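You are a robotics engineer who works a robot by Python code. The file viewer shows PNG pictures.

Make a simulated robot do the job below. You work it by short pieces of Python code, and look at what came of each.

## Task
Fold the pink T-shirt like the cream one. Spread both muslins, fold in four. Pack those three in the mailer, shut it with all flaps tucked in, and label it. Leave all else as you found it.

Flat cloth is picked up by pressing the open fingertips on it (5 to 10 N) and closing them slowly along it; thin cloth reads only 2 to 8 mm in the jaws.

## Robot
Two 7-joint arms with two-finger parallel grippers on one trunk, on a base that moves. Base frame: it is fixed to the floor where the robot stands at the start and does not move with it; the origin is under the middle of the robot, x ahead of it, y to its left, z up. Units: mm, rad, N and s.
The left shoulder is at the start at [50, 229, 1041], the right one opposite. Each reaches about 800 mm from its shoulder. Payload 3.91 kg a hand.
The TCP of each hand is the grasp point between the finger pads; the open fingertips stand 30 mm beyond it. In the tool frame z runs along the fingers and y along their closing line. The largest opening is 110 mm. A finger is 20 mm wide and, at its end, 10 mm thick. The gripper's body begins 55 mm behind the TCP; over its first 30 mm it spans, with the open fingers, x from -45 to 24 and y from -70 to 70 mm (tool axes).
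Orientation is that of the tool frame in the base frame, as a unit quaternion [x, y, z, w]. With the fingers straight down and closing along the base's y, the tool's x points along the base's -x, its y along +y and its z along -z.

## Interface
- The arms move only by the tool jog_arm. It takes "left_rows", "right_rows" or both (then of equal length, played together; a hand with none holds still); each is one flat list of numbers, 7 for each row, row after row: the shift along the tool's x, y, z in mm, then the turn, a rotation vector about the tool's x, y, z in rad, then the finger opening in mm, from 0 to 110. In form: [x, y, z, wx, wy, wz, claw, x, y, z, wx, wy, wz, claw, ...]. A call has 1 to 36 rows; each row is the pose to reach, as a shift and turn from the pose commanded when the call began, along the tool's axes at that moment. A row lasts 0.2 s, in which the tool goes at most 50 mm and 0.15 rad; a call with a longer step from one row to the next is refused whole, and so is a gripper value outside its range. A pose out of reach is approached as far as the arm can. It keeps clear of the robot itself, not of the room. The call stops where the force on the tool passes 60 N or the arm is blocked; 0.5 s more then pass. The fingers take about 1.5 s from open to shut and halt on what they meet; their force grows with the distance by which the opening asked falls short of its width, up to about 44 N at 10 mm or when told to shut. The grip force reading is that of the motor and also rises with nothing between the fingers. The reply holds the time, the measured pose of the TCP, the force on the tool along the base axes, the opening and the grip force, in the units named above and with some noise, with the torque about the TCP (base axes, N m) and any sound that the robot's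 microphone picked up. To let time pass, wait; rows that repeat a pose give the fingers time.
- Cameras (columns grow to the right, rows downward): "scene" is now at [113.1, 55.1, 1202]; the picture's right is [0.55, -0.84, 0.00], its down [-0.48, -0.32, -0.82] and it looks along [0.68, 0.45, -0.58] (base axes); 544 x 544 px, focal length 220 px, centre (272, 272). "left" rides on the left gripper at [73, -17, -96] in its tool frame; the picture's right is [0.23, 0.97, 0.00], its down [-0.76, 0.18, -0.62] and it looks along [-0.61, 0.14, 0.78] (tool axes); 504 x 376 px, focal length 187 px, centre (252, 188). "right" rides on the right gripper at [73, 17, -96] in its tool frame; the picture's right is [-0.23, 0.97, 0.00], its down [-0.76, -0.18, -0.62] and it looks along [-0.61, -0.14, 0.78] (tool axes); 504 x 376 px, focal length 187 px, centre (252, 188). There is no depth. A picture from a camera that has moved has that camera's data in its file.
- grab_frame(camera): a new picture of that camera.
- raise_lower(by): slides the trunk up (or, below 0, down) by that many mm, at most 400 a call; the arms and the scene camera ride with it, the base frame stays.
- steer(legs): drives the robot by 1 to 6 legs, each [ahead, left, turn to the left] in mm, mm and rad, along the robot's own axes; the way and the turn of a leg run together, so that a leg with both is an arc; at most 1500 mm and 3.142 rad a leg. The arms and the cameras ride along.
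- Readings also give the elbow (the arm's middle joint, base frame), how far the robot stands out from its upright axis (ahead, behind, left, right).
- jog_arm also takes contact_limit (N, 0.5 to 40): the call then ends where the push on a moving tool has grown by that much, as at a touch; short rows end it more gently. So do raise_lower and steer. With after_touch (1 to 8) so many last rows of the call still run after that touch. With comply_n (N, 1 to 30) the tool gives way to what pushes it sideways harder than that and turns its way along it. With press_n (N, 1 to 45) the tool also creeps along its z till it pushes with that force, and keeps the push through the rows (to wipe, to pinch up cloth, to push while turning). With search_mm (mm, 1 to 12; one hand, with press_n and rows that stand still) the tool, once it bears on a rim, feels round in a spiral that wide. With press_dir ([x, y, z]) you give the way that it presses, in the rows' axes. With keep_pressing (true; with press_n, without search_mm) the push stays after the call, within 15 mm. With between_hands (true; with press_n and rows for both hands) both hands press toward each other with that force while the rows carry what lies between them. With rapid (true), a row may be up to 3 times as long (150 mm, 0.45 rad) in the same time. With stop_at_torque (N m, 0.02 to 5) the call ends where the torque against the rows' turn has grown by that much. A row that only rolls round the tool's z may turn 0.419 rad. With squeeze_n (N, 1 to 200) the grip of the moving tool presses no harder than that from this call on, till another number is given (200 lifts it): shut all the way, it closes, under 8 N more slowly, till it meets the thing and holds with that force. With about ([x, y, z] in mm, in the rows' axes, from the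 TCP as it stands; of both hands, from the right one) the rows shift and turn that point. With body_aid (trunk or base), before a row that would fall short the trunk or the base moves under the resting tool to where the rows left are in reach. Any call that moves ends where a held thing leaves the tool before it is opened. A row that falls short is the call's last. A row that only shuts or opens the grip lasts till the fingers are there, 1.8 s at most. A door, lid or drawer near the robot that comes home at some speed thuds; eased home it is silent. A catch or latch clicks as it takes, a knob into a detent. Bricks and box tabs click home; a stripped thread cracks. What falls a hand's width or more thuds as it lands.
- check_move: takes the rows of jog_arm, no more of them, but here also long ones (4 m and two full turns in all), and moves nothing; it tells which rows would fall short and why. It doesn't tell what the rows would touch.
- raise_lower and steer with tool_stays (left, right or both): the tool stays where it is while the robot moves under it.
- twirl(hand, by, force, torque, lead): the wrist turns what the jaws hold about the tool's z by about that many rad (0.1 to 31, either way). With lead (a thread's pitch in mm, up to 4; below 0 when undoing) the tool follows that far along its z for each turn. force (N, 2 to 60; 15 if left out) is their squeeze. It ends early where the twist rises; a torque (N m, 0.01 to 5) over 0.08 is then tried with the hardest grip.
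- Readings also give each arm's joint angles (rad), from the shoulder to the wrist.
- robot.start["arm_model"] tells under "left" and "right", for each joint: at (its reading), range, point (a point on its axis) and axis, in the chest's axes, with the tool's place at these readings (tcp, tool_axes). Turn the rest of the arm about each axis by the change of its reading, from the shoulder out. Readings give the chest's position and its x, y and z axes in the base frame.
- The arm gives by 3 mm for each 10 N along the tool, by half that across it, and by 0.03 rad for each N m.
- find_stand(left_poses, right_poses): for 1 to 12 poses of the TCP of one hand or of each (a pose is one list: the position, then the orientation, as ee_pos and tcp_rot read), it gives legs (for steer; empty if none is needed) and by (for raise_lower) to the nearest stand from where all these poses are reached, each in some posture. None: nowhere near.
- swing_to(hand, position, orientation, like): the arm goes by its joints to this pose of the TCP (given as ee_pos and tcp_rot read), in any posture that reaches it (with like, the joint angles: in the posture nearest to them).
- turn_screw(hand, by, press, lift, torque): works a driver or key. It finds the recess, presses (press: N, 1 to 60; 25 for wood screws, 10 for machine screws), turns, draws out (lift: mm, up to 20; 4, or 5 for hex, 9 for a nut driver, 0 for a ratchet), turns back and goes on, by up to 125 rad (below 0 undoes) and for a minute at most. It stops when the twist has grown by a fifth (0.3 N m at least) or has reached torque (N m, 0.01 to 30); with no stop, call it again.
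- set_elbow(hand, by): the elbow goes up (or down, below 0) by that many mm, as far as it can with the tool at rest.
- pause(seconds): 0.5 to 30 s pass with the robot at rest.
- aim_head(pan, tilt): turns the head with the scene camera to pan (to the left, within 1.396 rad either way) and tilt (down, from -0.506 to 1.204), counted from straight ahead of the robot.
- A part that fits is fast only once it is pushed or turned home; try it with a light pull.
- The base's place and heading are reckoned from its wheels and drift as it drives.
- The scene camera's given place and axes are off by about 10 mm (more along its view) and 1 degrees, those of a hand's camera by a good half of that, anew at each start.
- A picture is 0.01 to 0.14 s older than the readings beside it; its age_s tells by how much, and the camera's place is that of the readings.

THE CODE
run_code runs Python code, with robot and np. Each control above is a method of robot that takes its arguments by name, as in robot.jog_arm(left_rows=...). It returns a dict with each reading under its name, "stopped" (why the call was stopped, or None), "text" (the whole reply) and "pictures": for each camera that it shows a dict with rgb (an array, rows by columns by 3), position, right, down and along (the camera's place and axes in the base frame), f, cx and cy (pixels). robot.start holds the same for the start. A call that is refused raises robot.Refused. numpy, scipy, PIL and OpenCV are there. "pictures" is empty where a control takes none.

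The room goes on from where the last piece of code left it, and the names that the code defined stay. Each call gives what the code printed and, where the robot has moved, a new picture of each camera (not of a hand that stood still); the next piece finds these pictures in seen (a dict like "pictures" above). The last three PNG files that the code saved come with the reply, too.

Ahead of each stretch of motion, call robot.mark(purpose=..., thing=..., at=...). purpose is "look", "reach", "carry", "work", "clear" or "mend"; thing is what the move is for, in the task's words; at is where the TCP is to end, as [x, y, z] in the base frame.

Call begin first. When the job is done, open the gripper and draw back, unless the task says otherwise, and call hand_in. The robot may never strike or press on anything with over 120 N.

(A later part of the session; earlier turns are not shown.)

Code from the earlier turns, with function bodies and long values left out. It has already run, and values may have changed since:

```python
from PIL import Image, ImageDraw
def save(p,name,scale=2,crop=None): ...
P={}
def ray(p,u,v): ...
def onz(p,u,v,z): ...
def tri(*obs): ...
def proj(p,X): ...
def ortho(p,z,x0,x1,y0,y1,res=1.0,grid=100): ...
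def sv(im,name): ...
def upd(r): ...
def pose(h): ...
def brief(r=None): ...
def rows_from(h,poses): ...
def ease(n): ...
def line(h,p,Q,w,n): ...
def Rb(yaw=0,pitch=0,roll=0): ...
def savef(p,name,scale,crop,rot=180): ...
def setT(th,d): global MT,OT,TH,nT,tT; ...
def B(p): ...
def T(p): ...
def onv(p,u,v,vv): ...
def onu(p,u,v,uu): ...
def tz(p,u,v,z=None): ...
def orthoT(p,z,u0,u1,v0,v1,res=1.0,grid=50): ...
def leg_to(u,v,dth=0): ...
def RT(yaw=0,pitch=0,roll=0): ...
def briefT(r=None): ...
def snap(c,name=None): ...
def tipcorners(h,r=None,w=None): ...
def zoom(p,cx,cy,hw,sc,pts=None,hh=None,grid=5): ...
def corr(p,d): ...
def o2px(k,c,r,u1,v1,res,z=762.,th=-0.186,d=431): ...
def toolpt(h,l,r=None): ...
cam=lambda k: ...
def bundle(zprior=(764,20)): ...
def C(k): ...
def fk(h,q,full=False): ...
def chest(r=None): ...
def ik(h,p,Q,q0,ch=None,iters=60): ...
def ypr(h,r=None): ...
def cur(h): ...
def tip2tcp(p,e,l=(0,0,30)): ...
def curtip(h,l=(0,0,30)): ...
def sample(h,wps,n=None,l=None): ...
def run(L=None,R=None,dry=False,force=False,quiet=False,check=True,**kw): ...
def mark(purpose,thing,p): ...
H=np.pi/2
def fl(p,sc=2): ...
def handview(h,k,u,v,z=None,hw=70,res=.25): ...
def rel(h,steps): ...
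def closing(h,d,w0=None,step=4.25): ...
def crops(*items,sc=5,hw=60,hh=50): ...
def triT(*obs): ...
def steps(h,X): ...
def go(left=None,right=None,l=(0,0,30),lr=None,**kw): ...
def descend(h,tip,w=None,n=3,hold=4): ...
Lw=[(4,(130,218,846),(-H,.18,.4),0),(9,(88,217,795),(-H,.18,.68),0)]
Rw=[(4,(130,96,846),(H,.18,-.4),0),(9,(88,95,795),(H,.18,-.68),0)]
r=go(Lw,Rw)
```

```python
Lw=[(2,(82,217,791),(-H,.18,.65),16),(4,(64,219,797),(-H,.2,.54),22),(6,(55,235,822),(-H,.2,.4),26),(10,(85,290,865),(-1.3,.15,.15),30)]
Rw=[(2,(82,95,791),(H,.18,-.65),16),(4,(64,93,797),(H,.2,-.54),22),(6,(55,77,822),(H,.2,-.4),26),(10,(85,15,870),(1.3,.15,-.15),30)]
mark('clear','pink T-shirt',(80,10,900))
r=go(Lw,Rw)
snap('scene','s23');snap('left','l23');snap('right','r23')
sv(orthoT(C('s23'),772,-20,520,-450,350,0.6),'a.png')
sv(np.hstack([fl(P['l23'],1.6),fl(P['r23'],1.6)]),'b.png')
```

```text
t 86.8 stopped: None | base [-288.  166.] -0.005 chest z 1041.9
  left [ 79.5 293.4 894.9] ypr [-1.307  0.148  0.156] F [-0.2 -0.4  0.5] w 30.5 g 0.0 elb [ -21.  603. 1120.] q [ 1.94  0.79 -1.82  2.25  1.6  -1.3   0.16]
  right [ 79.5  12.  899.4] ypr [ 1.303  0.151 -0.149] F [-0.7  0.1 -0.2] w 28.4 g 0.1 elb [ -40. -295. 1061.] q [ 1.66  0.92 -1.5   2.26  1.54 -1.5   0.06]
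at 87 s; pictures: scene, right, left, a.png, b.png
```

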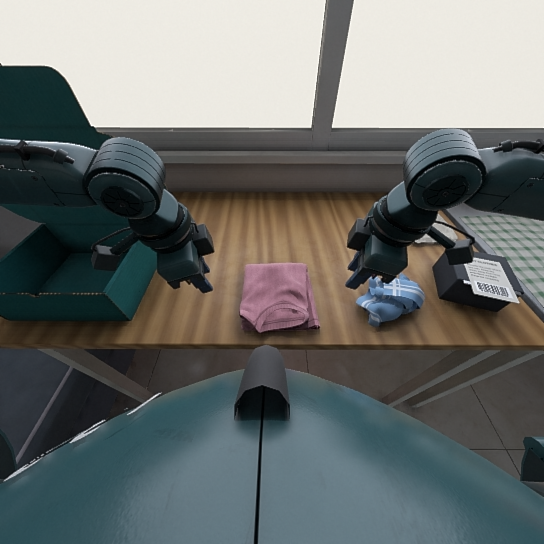

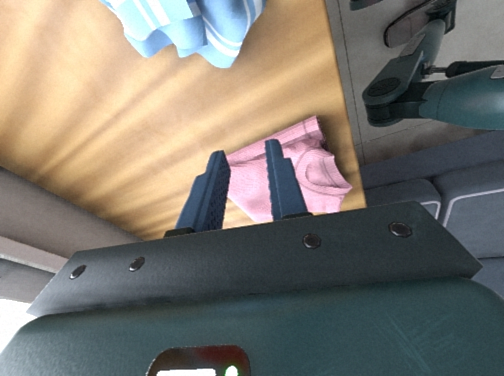

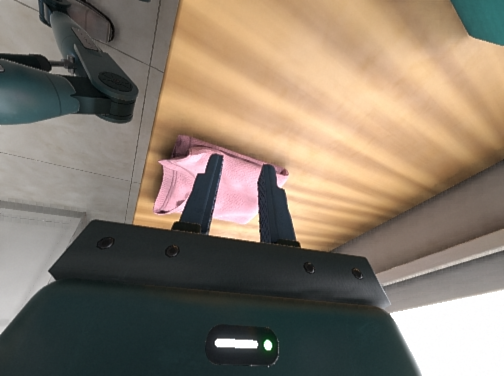

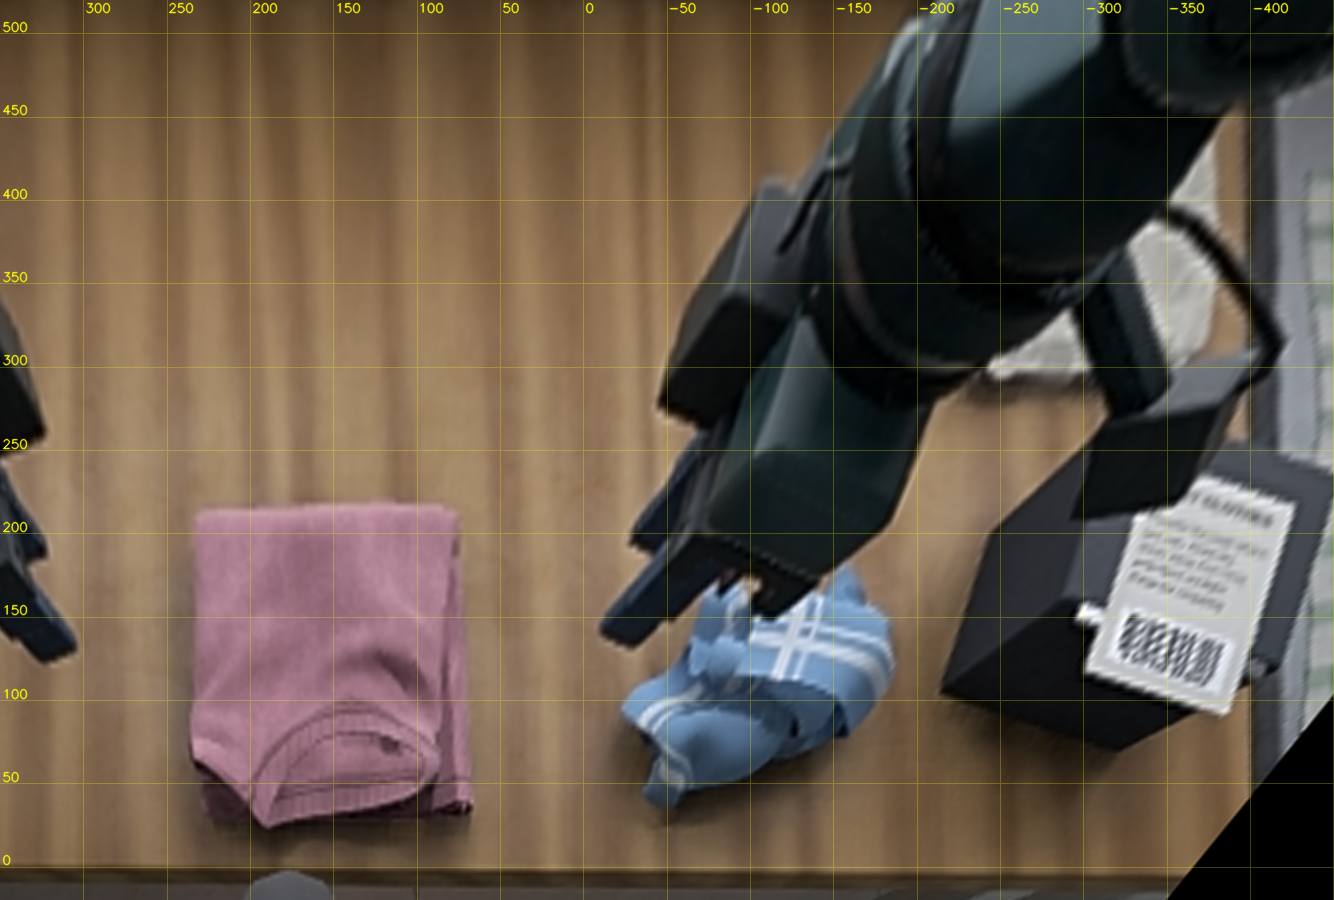

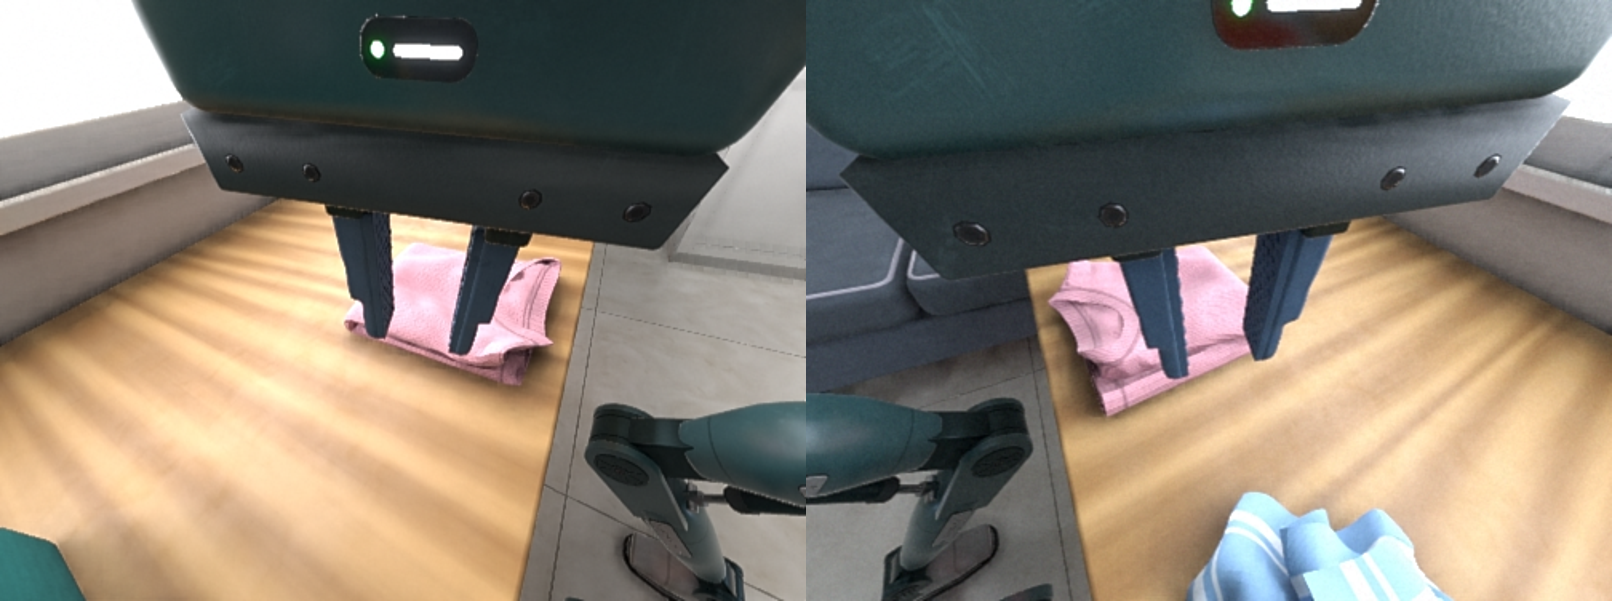

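```python
sv(np.hstack([orthoT(C(k),760,200,650,300,800,1.2) for k in('r16','r9','r10','r13')]),'a.png')
def rz(k,x0,y0,x1,y1,sc): return np.array(Image.fromarray(P[k]['rgb']).crop((x0,y0,x1,y1)).resize(((x1-x0)*sc,(y1-y0)*sc),Image.BICUBIC).rotate(180 if k[0]!='s' else 0))
sv(np.vstack([np.hstack([rz('l12',45,80,165,180,6),rz('l10',0,105,120,205,6)]),np.hstack([rz('l16',0,160,120,260,6),rz('s16',345,280,465,380,6)])]),'b.png')
sv(np.hstack([rz('l10',0,105,120,265,6),rz('l11',0,105,120,265,6)]),'c.png')
```

```text
at 87 s; pictures: a.png, b.png, c.png
```

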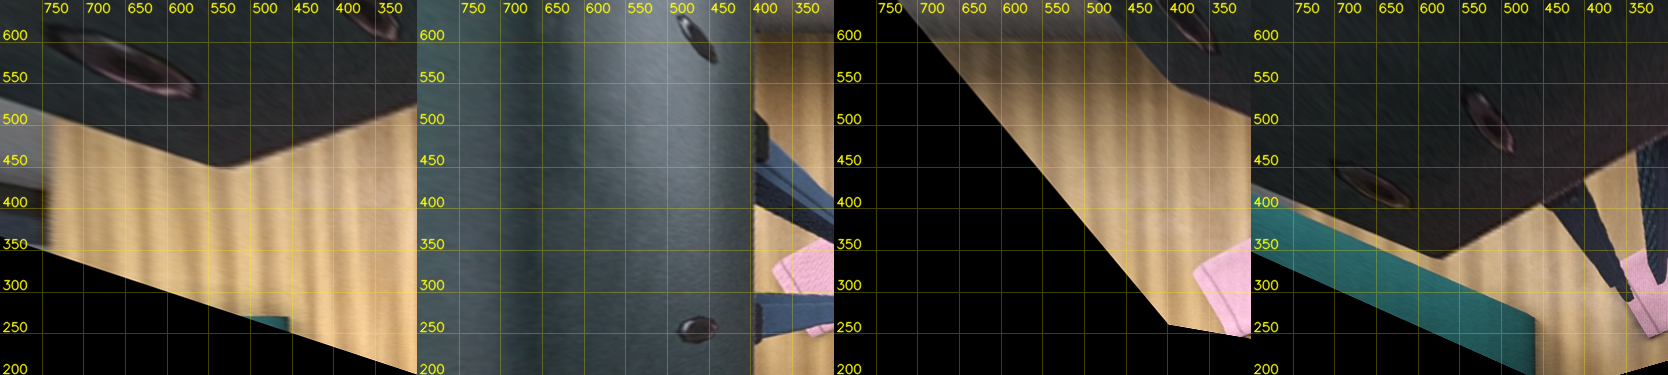

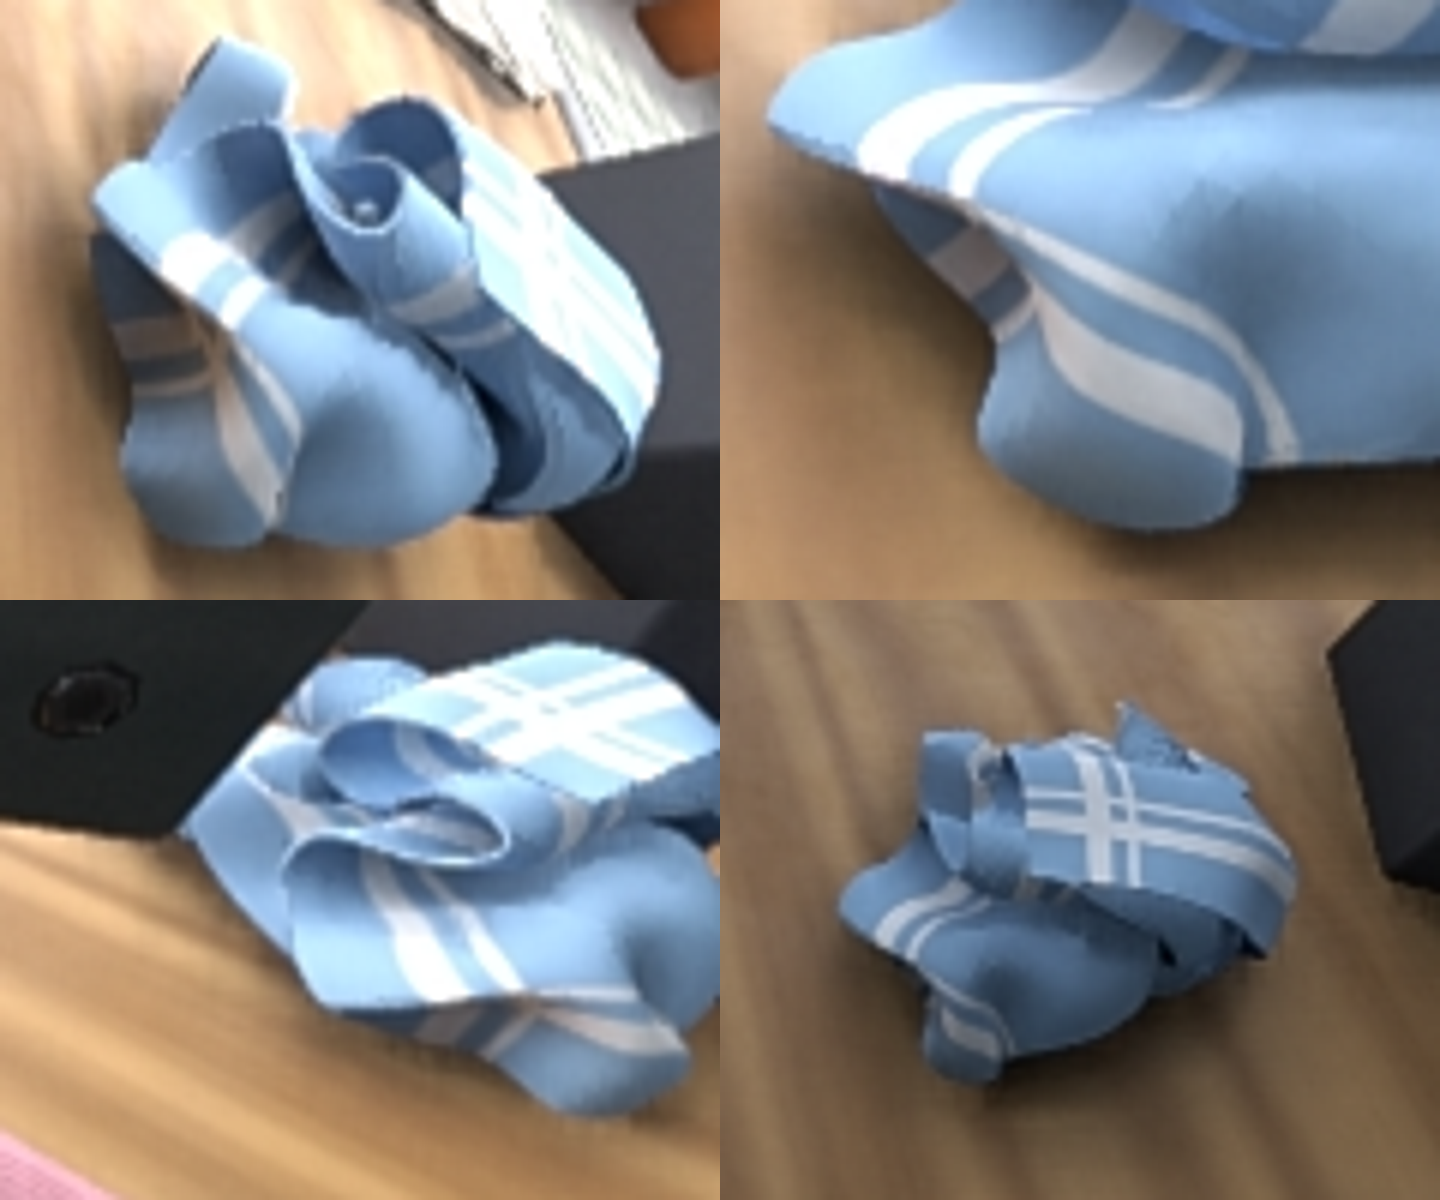

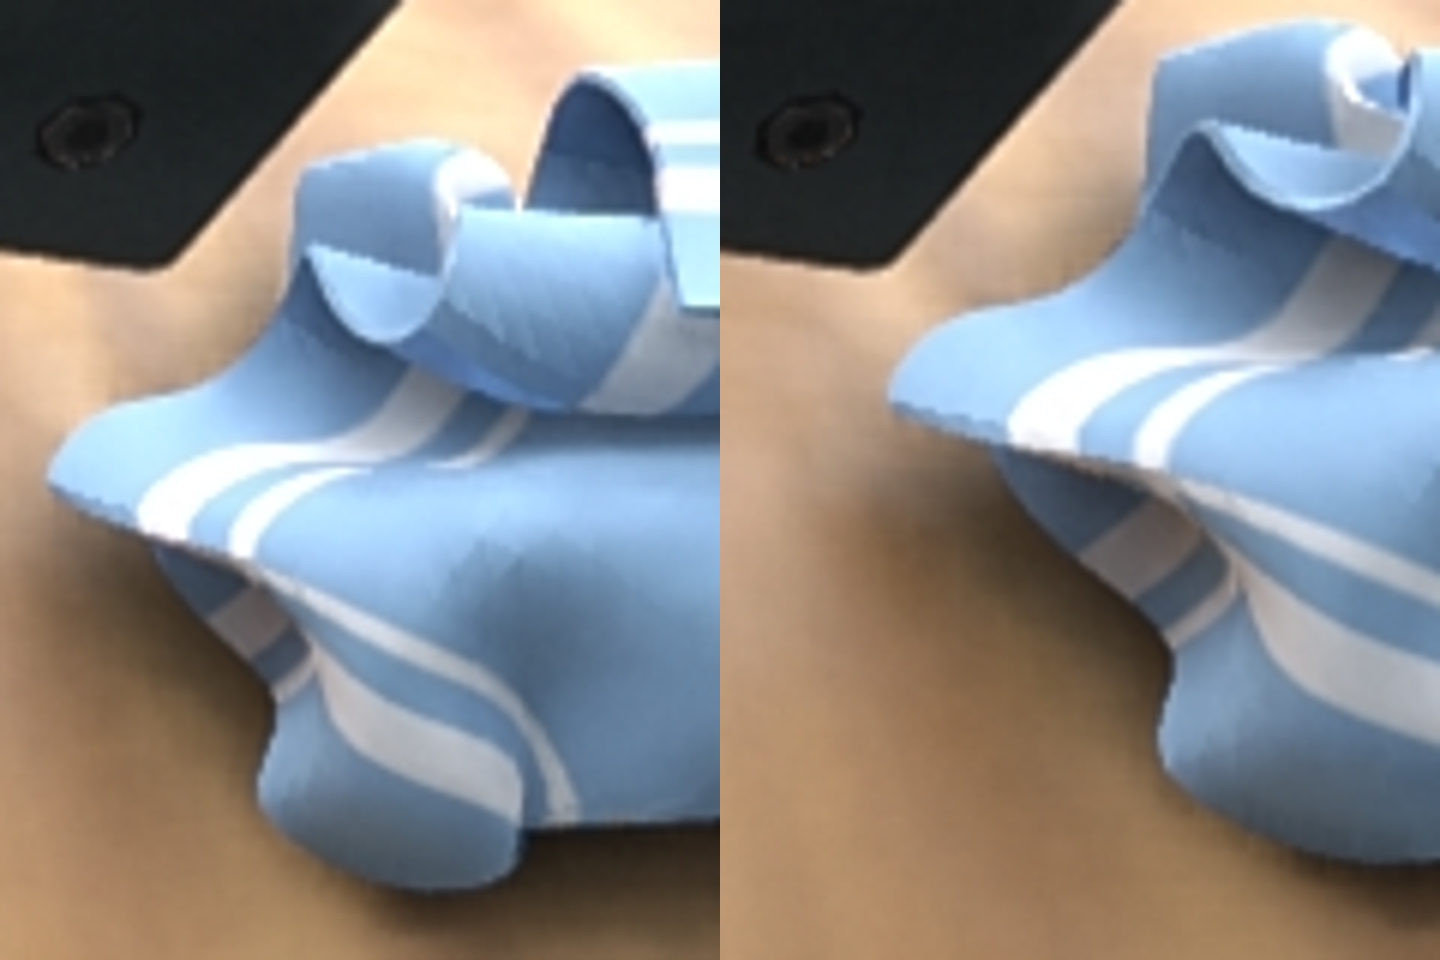

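```python
sv(rz('s1',430,160,544,270,10),'a.png')
sv(np.vstack([np.hstack([fl(P['l7'],1.5),fl(P['l8'],1.5)]),np.hstack([fl(P['l4'],1.5),fl(P['l0'],1.5)])]),'b.png')
```

```text
at 87 s; pictures: a.png, b.png
```

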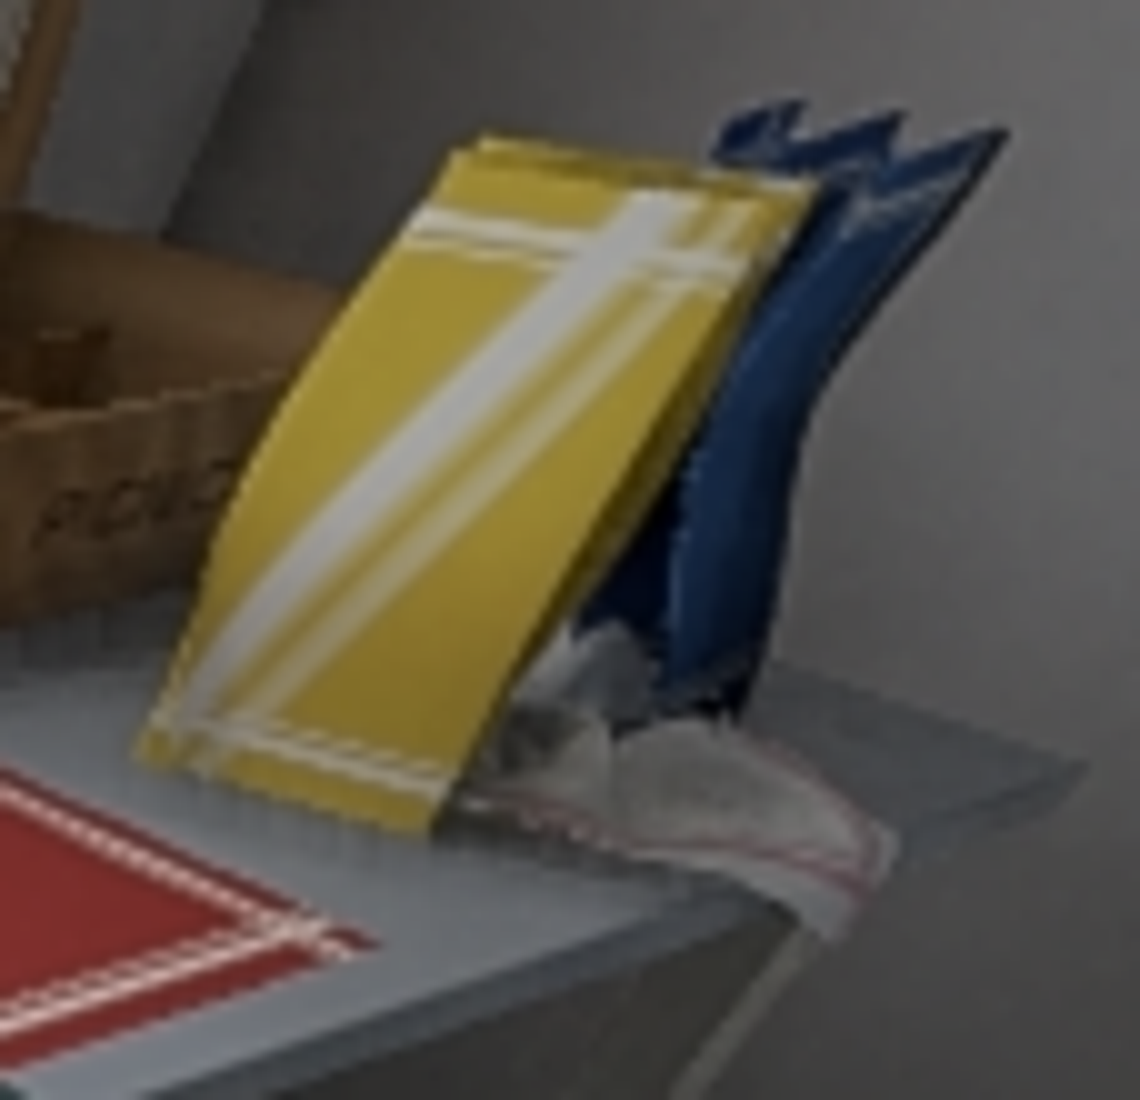

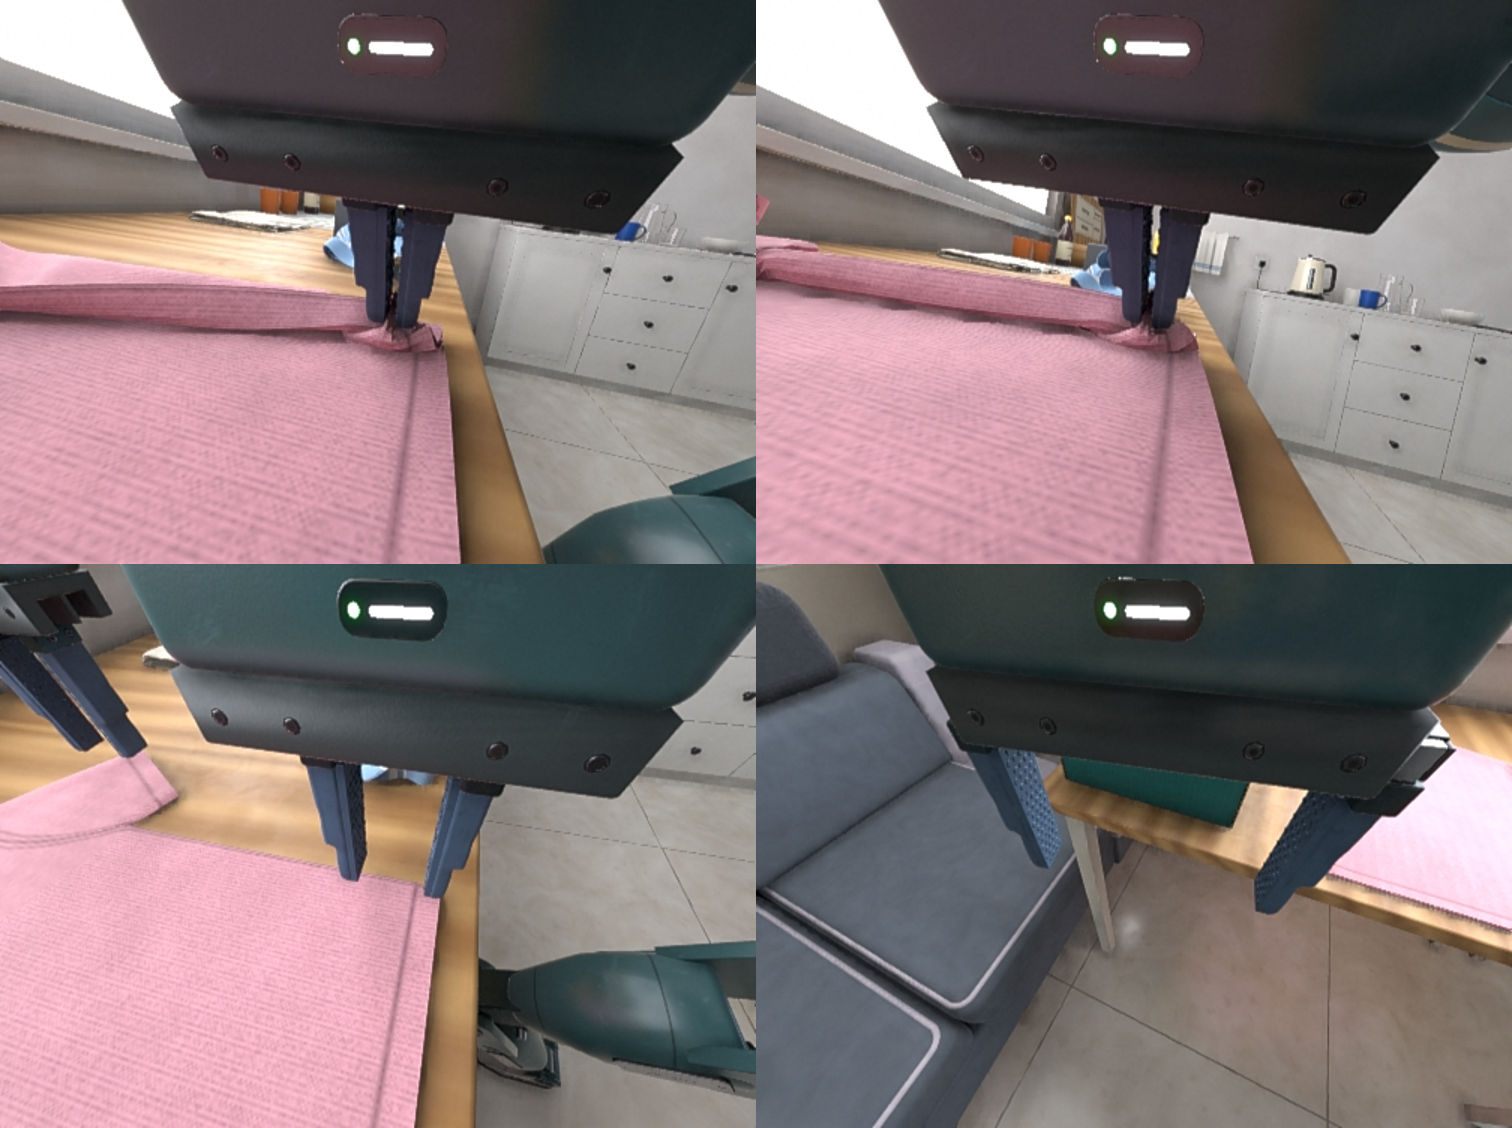

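```python
mark('look','second muslin',cur('right'))
upd(robot.aim_head(pan=-1.25,tilt=0.3))
p=snap('scene','s24'); save(p,'a.png',2.4)
```

```text
at 89 s; pictures: scene, a.png
```

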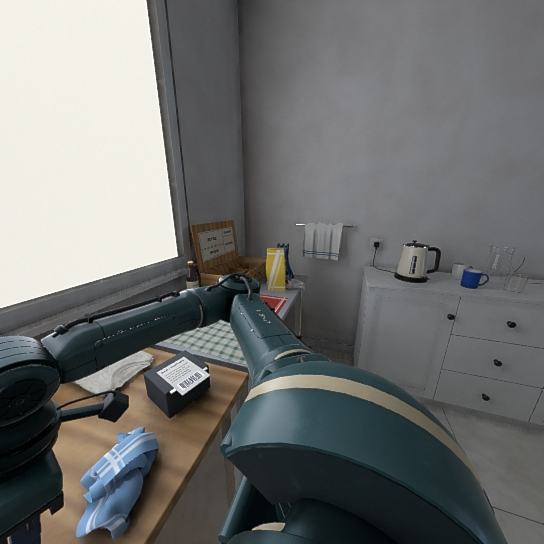

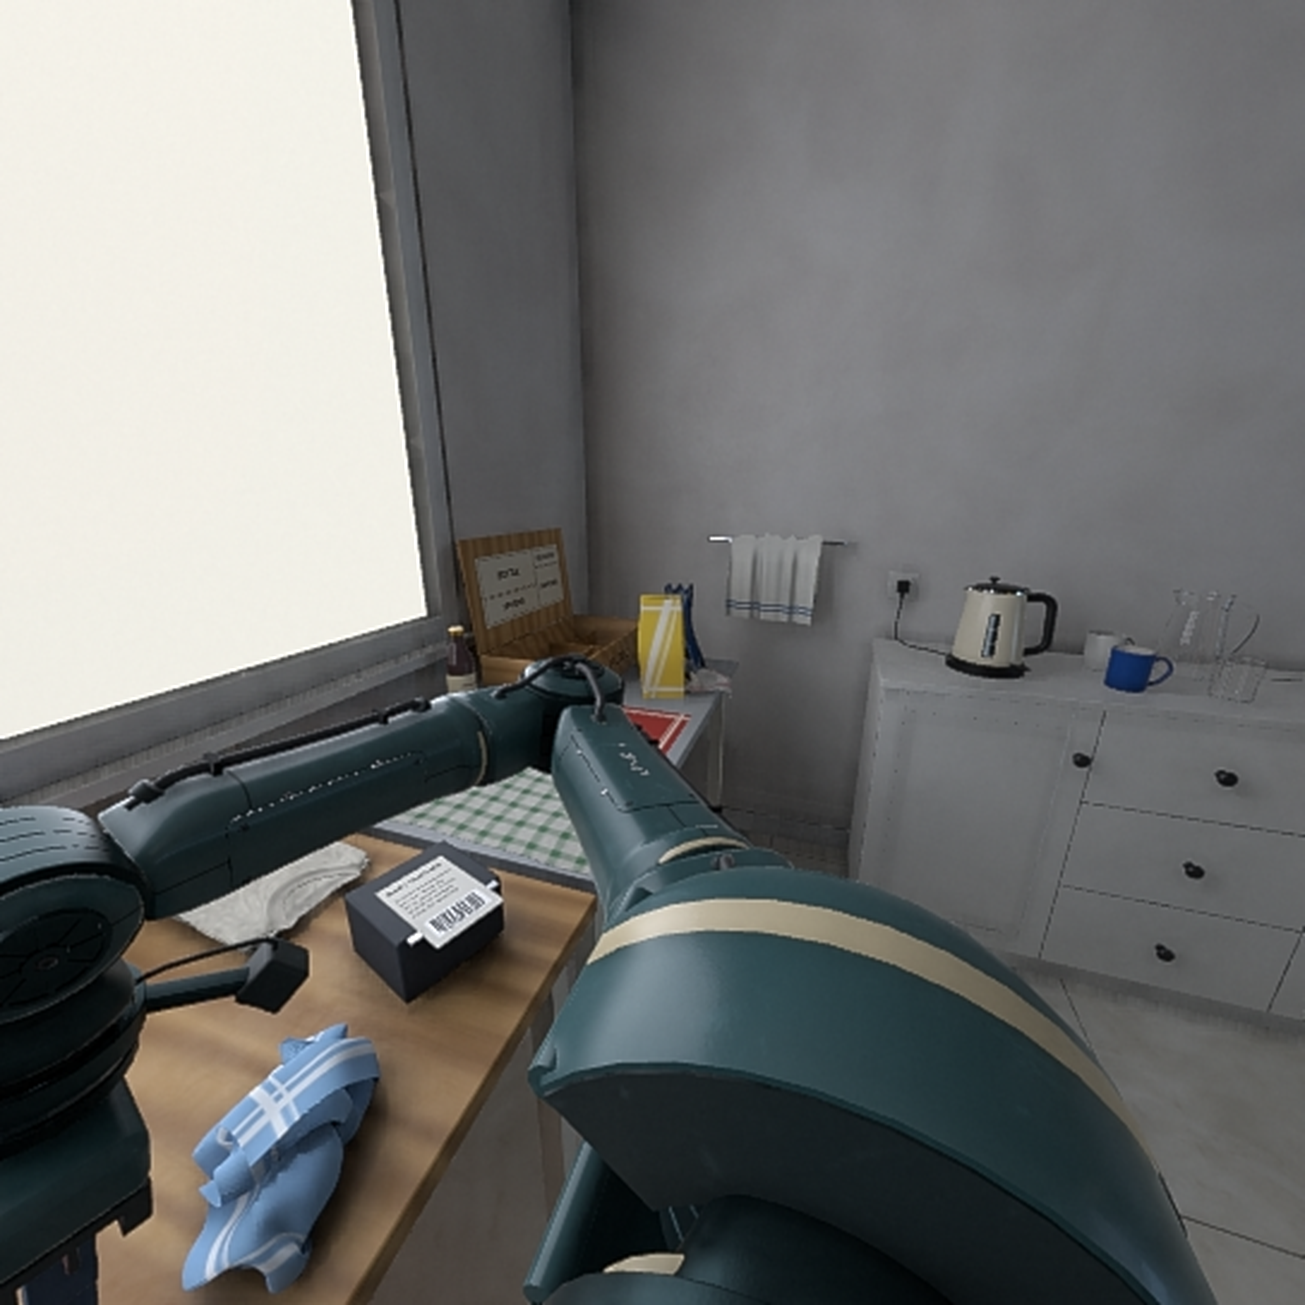

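```python
pts={
'corner':[('s16',395.8,327),('l16',20.3,226.7),('l10',6.2,213.7),('r2',433.5,74.3),('l12',86.5,137.5)],
}
for k,v in pts.items(): print(k,triT(*v)); print(triT(*v[:3]))
sv(np.hstack([zoom(P['s16'],405,322,26,12),zoom(P['s23'],395,297,26,12)]),'a.png')
sv(np.hstack([zoom(P['l16'],35,240,36,9),zoom(P['l12'],88,148,36,9)]),'b.png')
sv(np.hstack([zoom(P['r2'],415,85,36,9),zoom(P['r23'],180,35,60,6,hh=54)[:648,:720]]),'c.png')
```

```text
corner (array([ 90.6, -65. , 812.4]), [4.3, 0.9, 2.4, 3.2, 5.7])
(array([ 89. , -64.4, 814. ]), [3.4, 1.3, 2.5])
at 89 s; pictures: a.png, b.png, c.png
```

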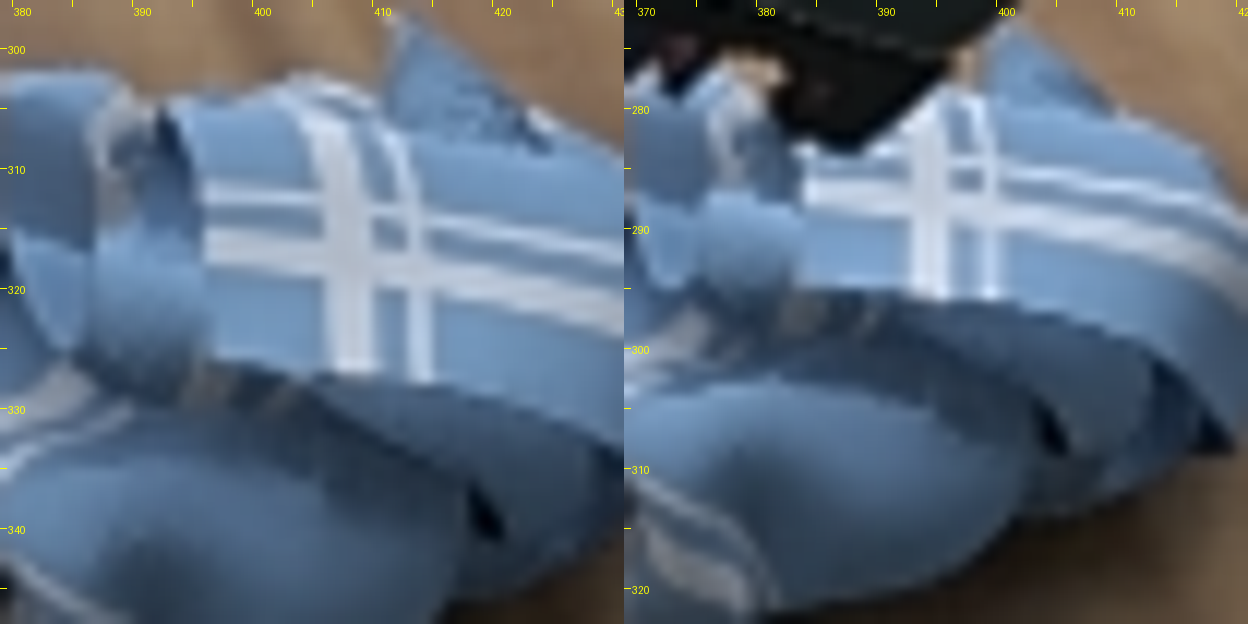

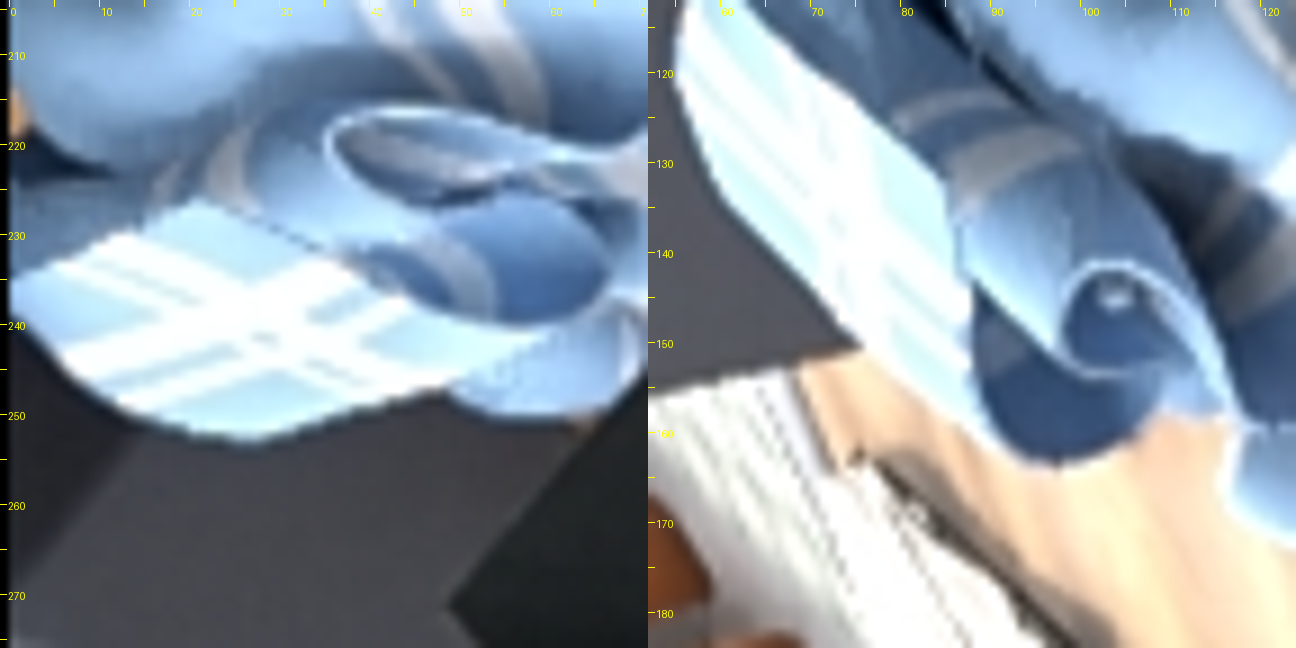

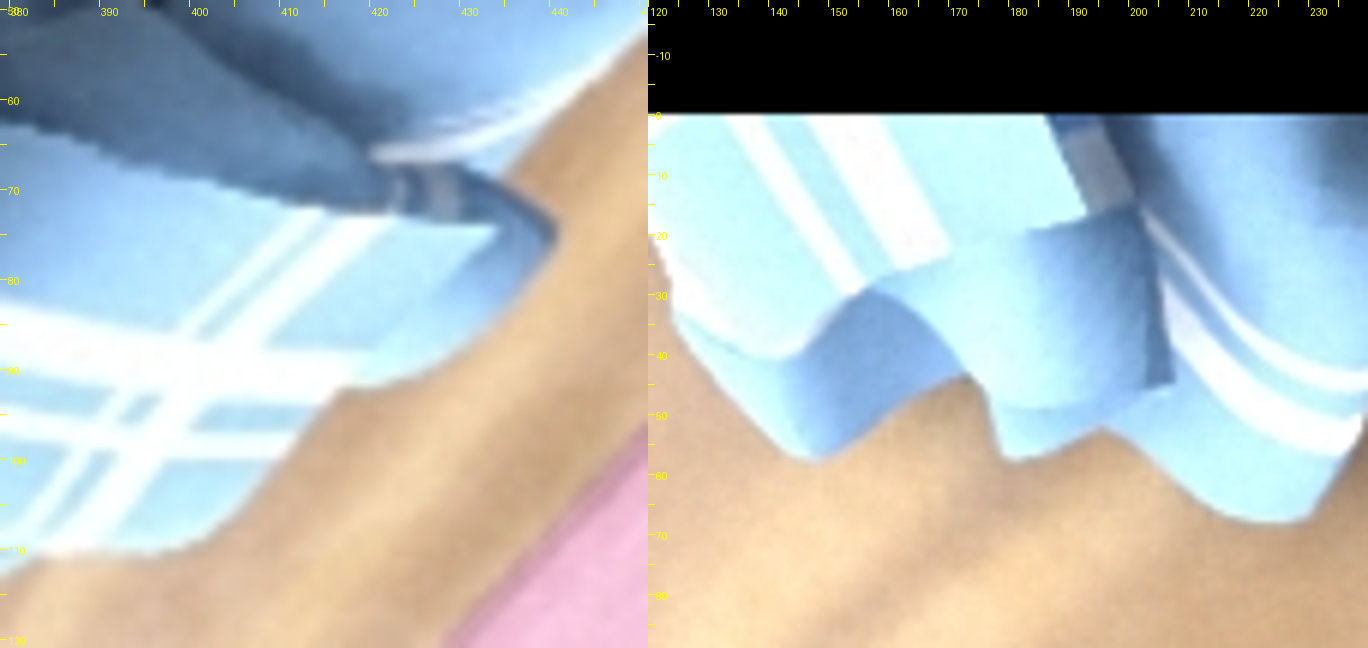

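```python
print('corner',triT(('s16',396,325.5),('l16',20.5,226.3),('l12',85,132),('r23',193.3,17),('s23',383.5,295)))
print('wide@left edge',triT(('s16',396,316.3),('l16',36,233.5),('r23',166,24.5),('s23',384,286.8)))
print('thin@left edge',triT(('s16',395.7,312),('l16',43.5,237),('r23',154.5,29.5),('s23',384,284.3)))
print('wide@front edge',triT(('s16',408,327),('l16',12,229.7),('s23',394.5,295.5),('r2',420,72.8)))
print('cross',triT(('s16',407.8,318),('l16',27,238),('s23',394.3,288),('r2',404,89)))
print('S fold tip',triT(('l16',35,219),('l12',101,141.3),('r23',207,44.5)))
print('far corner',triT(('s16',412,297.5),('s23',400.5,272.5),('r2',324.5,124)))
```

```text
corner (array([ 89.3, -66.5, 811.4]), [0.9, 1.1, 2.0, 1.7, 1.6])
wide@left edge (array([108.3, -73.5, 812. ]), [0.8, 0.9, 1.5, 0.9])
thin@left edge (array([117.6, -76.4, 811.6]), [1.2, 1.3, 1.8, 2.0])
wide@front edge (array([ 85.6, -87.2, 812.2]), [1.0, 2.2, 1.2, 1.8])
cross (array([104.2, -93.6, 813.2]), [1.1, 2.4, 0.8, 2.0])
S fold tip (array([ 94.2, -48.9, 805. ]), [1.0, 1.7, 2.7])
far corner (array([ 181.6, -155. ,  772.9]), [2.1, 0.8, 1.3])
at 89 s; pictures: none, as the robot has not moved
```

```python
mark('reach','pink T-shirt',(140,201,802))
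upd(robot.aim_head(pan=0,tilt=0.75))
go([(4,(125,225,825),(-1.5,-.1,0),70),(8,(140,208,785),(-H,-.22,0),80)],quiet=True)
r=run(descend('left',(140,208,776),n=2,hold=5),press_n=4)
print(curtip('left'))
mark('carry','pink T-shirt',(128,300,796))
r=run(rel('left',[((-6*t,90*t,0),80) for t in ease(5)]),press_n=4)
snap('scene','s25');snap('left','l25');snap('right','r25')
sv(orthoT(C('s25'),772,-20,330,-50,500,0.6),'a.png'); sv(np.hstack([fl(P['l25'],1.6),fl(P['r25'],1.6)]),'b.png')
```

```text
t 94.2 stopped: None | base [-288.  166.] -0.005 chest z 1041.6
  left [140.  202.8 800. ] ypr [-1.567 -0.217  0.003] F [ 0.3 -0.3  2.5] w 80.1 g 0.0 elb [  66.  437. 1082.] q [ 1.72  0.19 -1.93  1.61  1.67 -1.45 -0.18]
  right [ 79.3  12.2 899.2] ypr [ 1.303  0.151 -0.149] F [-0.6  0.1 -0.3] w 28.4 g 0.1 elb [ -40. -295. 1061.] q [ 1.66  0.92 -1.5   2.26  1.54 -1.5   0.06]
[140.11043056 209.24760782 770.70088971]
t 95.6 stopped: None | base [-288.  166.] -0.005 chest z 1041.5
  left [134.1 291.8 805.6] ypr [-1.567 -0.215  0.002] F [ 0.5 -0.   0.4] w 80.1 g 0.1 elb [  42.  520. 1088.] q [ 1.76  0.47 -1.96  1.83  1.61 -1.44 -0.24]
  right [ 79.3  12.3 899.2] ypr [ 1.303  0.151 -0.149] F [-0.4  0.1 -0.3] w 28.4 g 0.0 elb [ -40. -295. 1061.] q [ 1.66  0.92 -1.5   2.26  1.54 -1.5   0.06]
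at 96 s; pictures: scene, left, a.png, b.png
```

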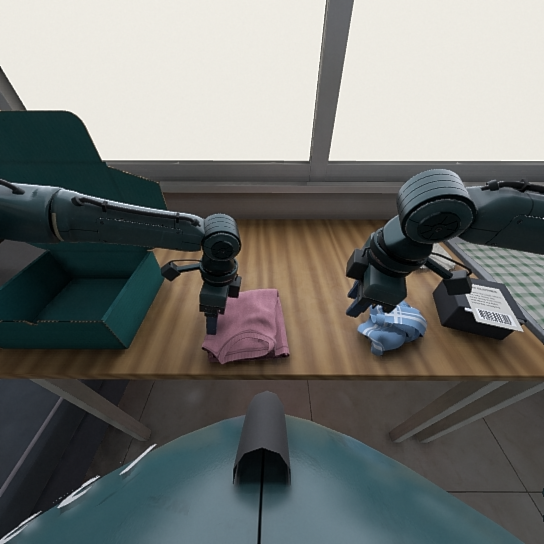

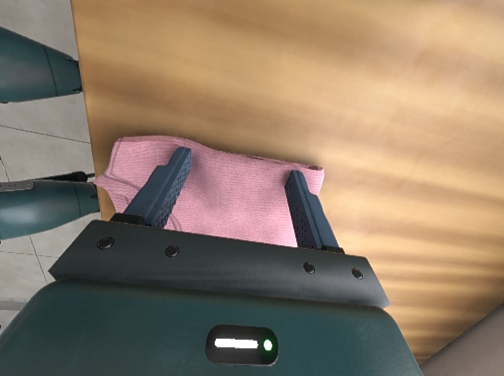

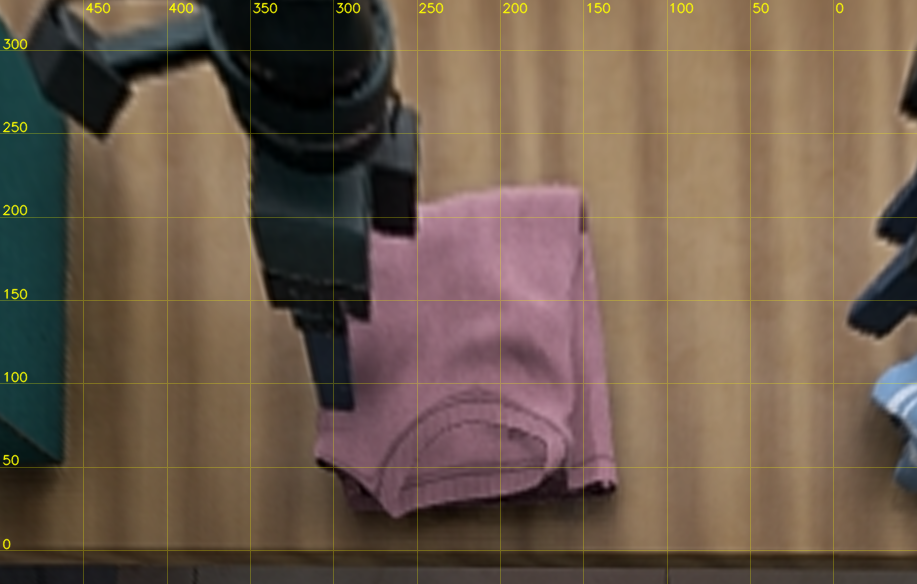

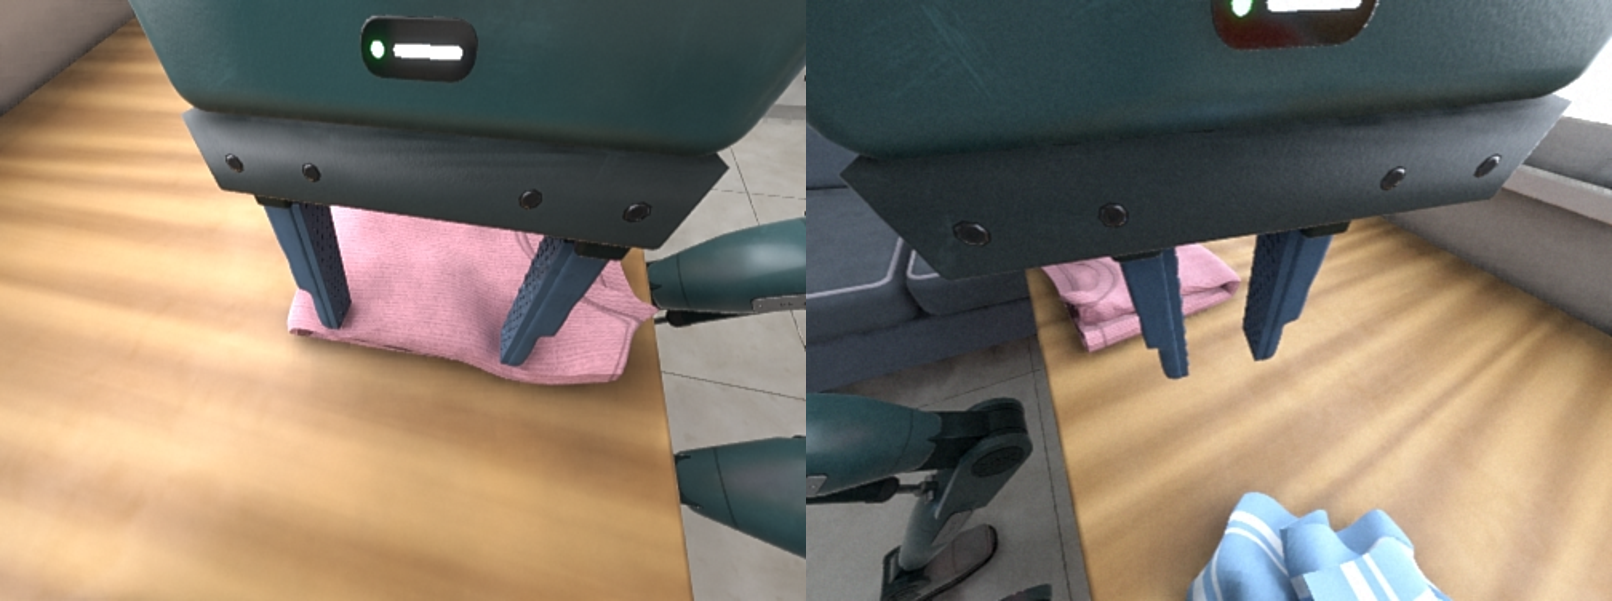

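```python
mark('carry','pink T-shirt',(126,408,797))
r=run(descend('left',curtip('left')+[-4,-2,-6],n=2,hold=4),press_n=5)
r=run(rel('left',[((-6*t,118*t,-1),80) for t in ease(7)]))
snap('scene','s26');snap('left','l26')
sv(orthoT(C('s26'),772,-20,330,50,600,0.6),'a.png'); sv(fl(P['l26'],2),'b.png')
```

```text
t 97.3 stopped: None | base [-288.  166.] -0.005 chest z 1041.6
  left [130.4 290.3 797.7] ypr [-1.567 -0.217  0.003] F [ 1.  -0.4  4.7] w 80.1 g 0.0 elb [  43.  519. 1084.] q [ 1.75  0.47 -1.97  1.83  1.59 -1.43 -0.23]
  right [ 79.3  12.2 899.2] ypr [ 1.303  0.151 -0.149] F [-0.6 -0.  -0.6] w 28.4 g 0.1 elb [ -40. -295. 1061.] q [ 1.66  0.92 -1.5   2.26  1.54 -1.5   0.06]
t 99.0 stopped: None | base [-288.  166.] -0.005 chest z 1041.6
  left [123.4 407.4 797.1] ypr [-1.567 -0.215  0.002] F [ 0.8 -1.6  4.9] w 80.1 g 0.0 elb [ -19.  612. 1085.] q [ 1.81  0.82 -2.06  1.97  1.5  -1.41 -0.43]
  right [ 79.2  12.  899.2] ypr [ 1.303  0.151 -0.149] F [-0.7 -0.1 -0.3] w 28.4 g 0.0 elb [ -40. -295. 1061.] q [ 1.66  0.92 -1.5   2.26  1.54 -1.5   0.06]
at 99 s; pictures: scene, left, a.png, b.png
```

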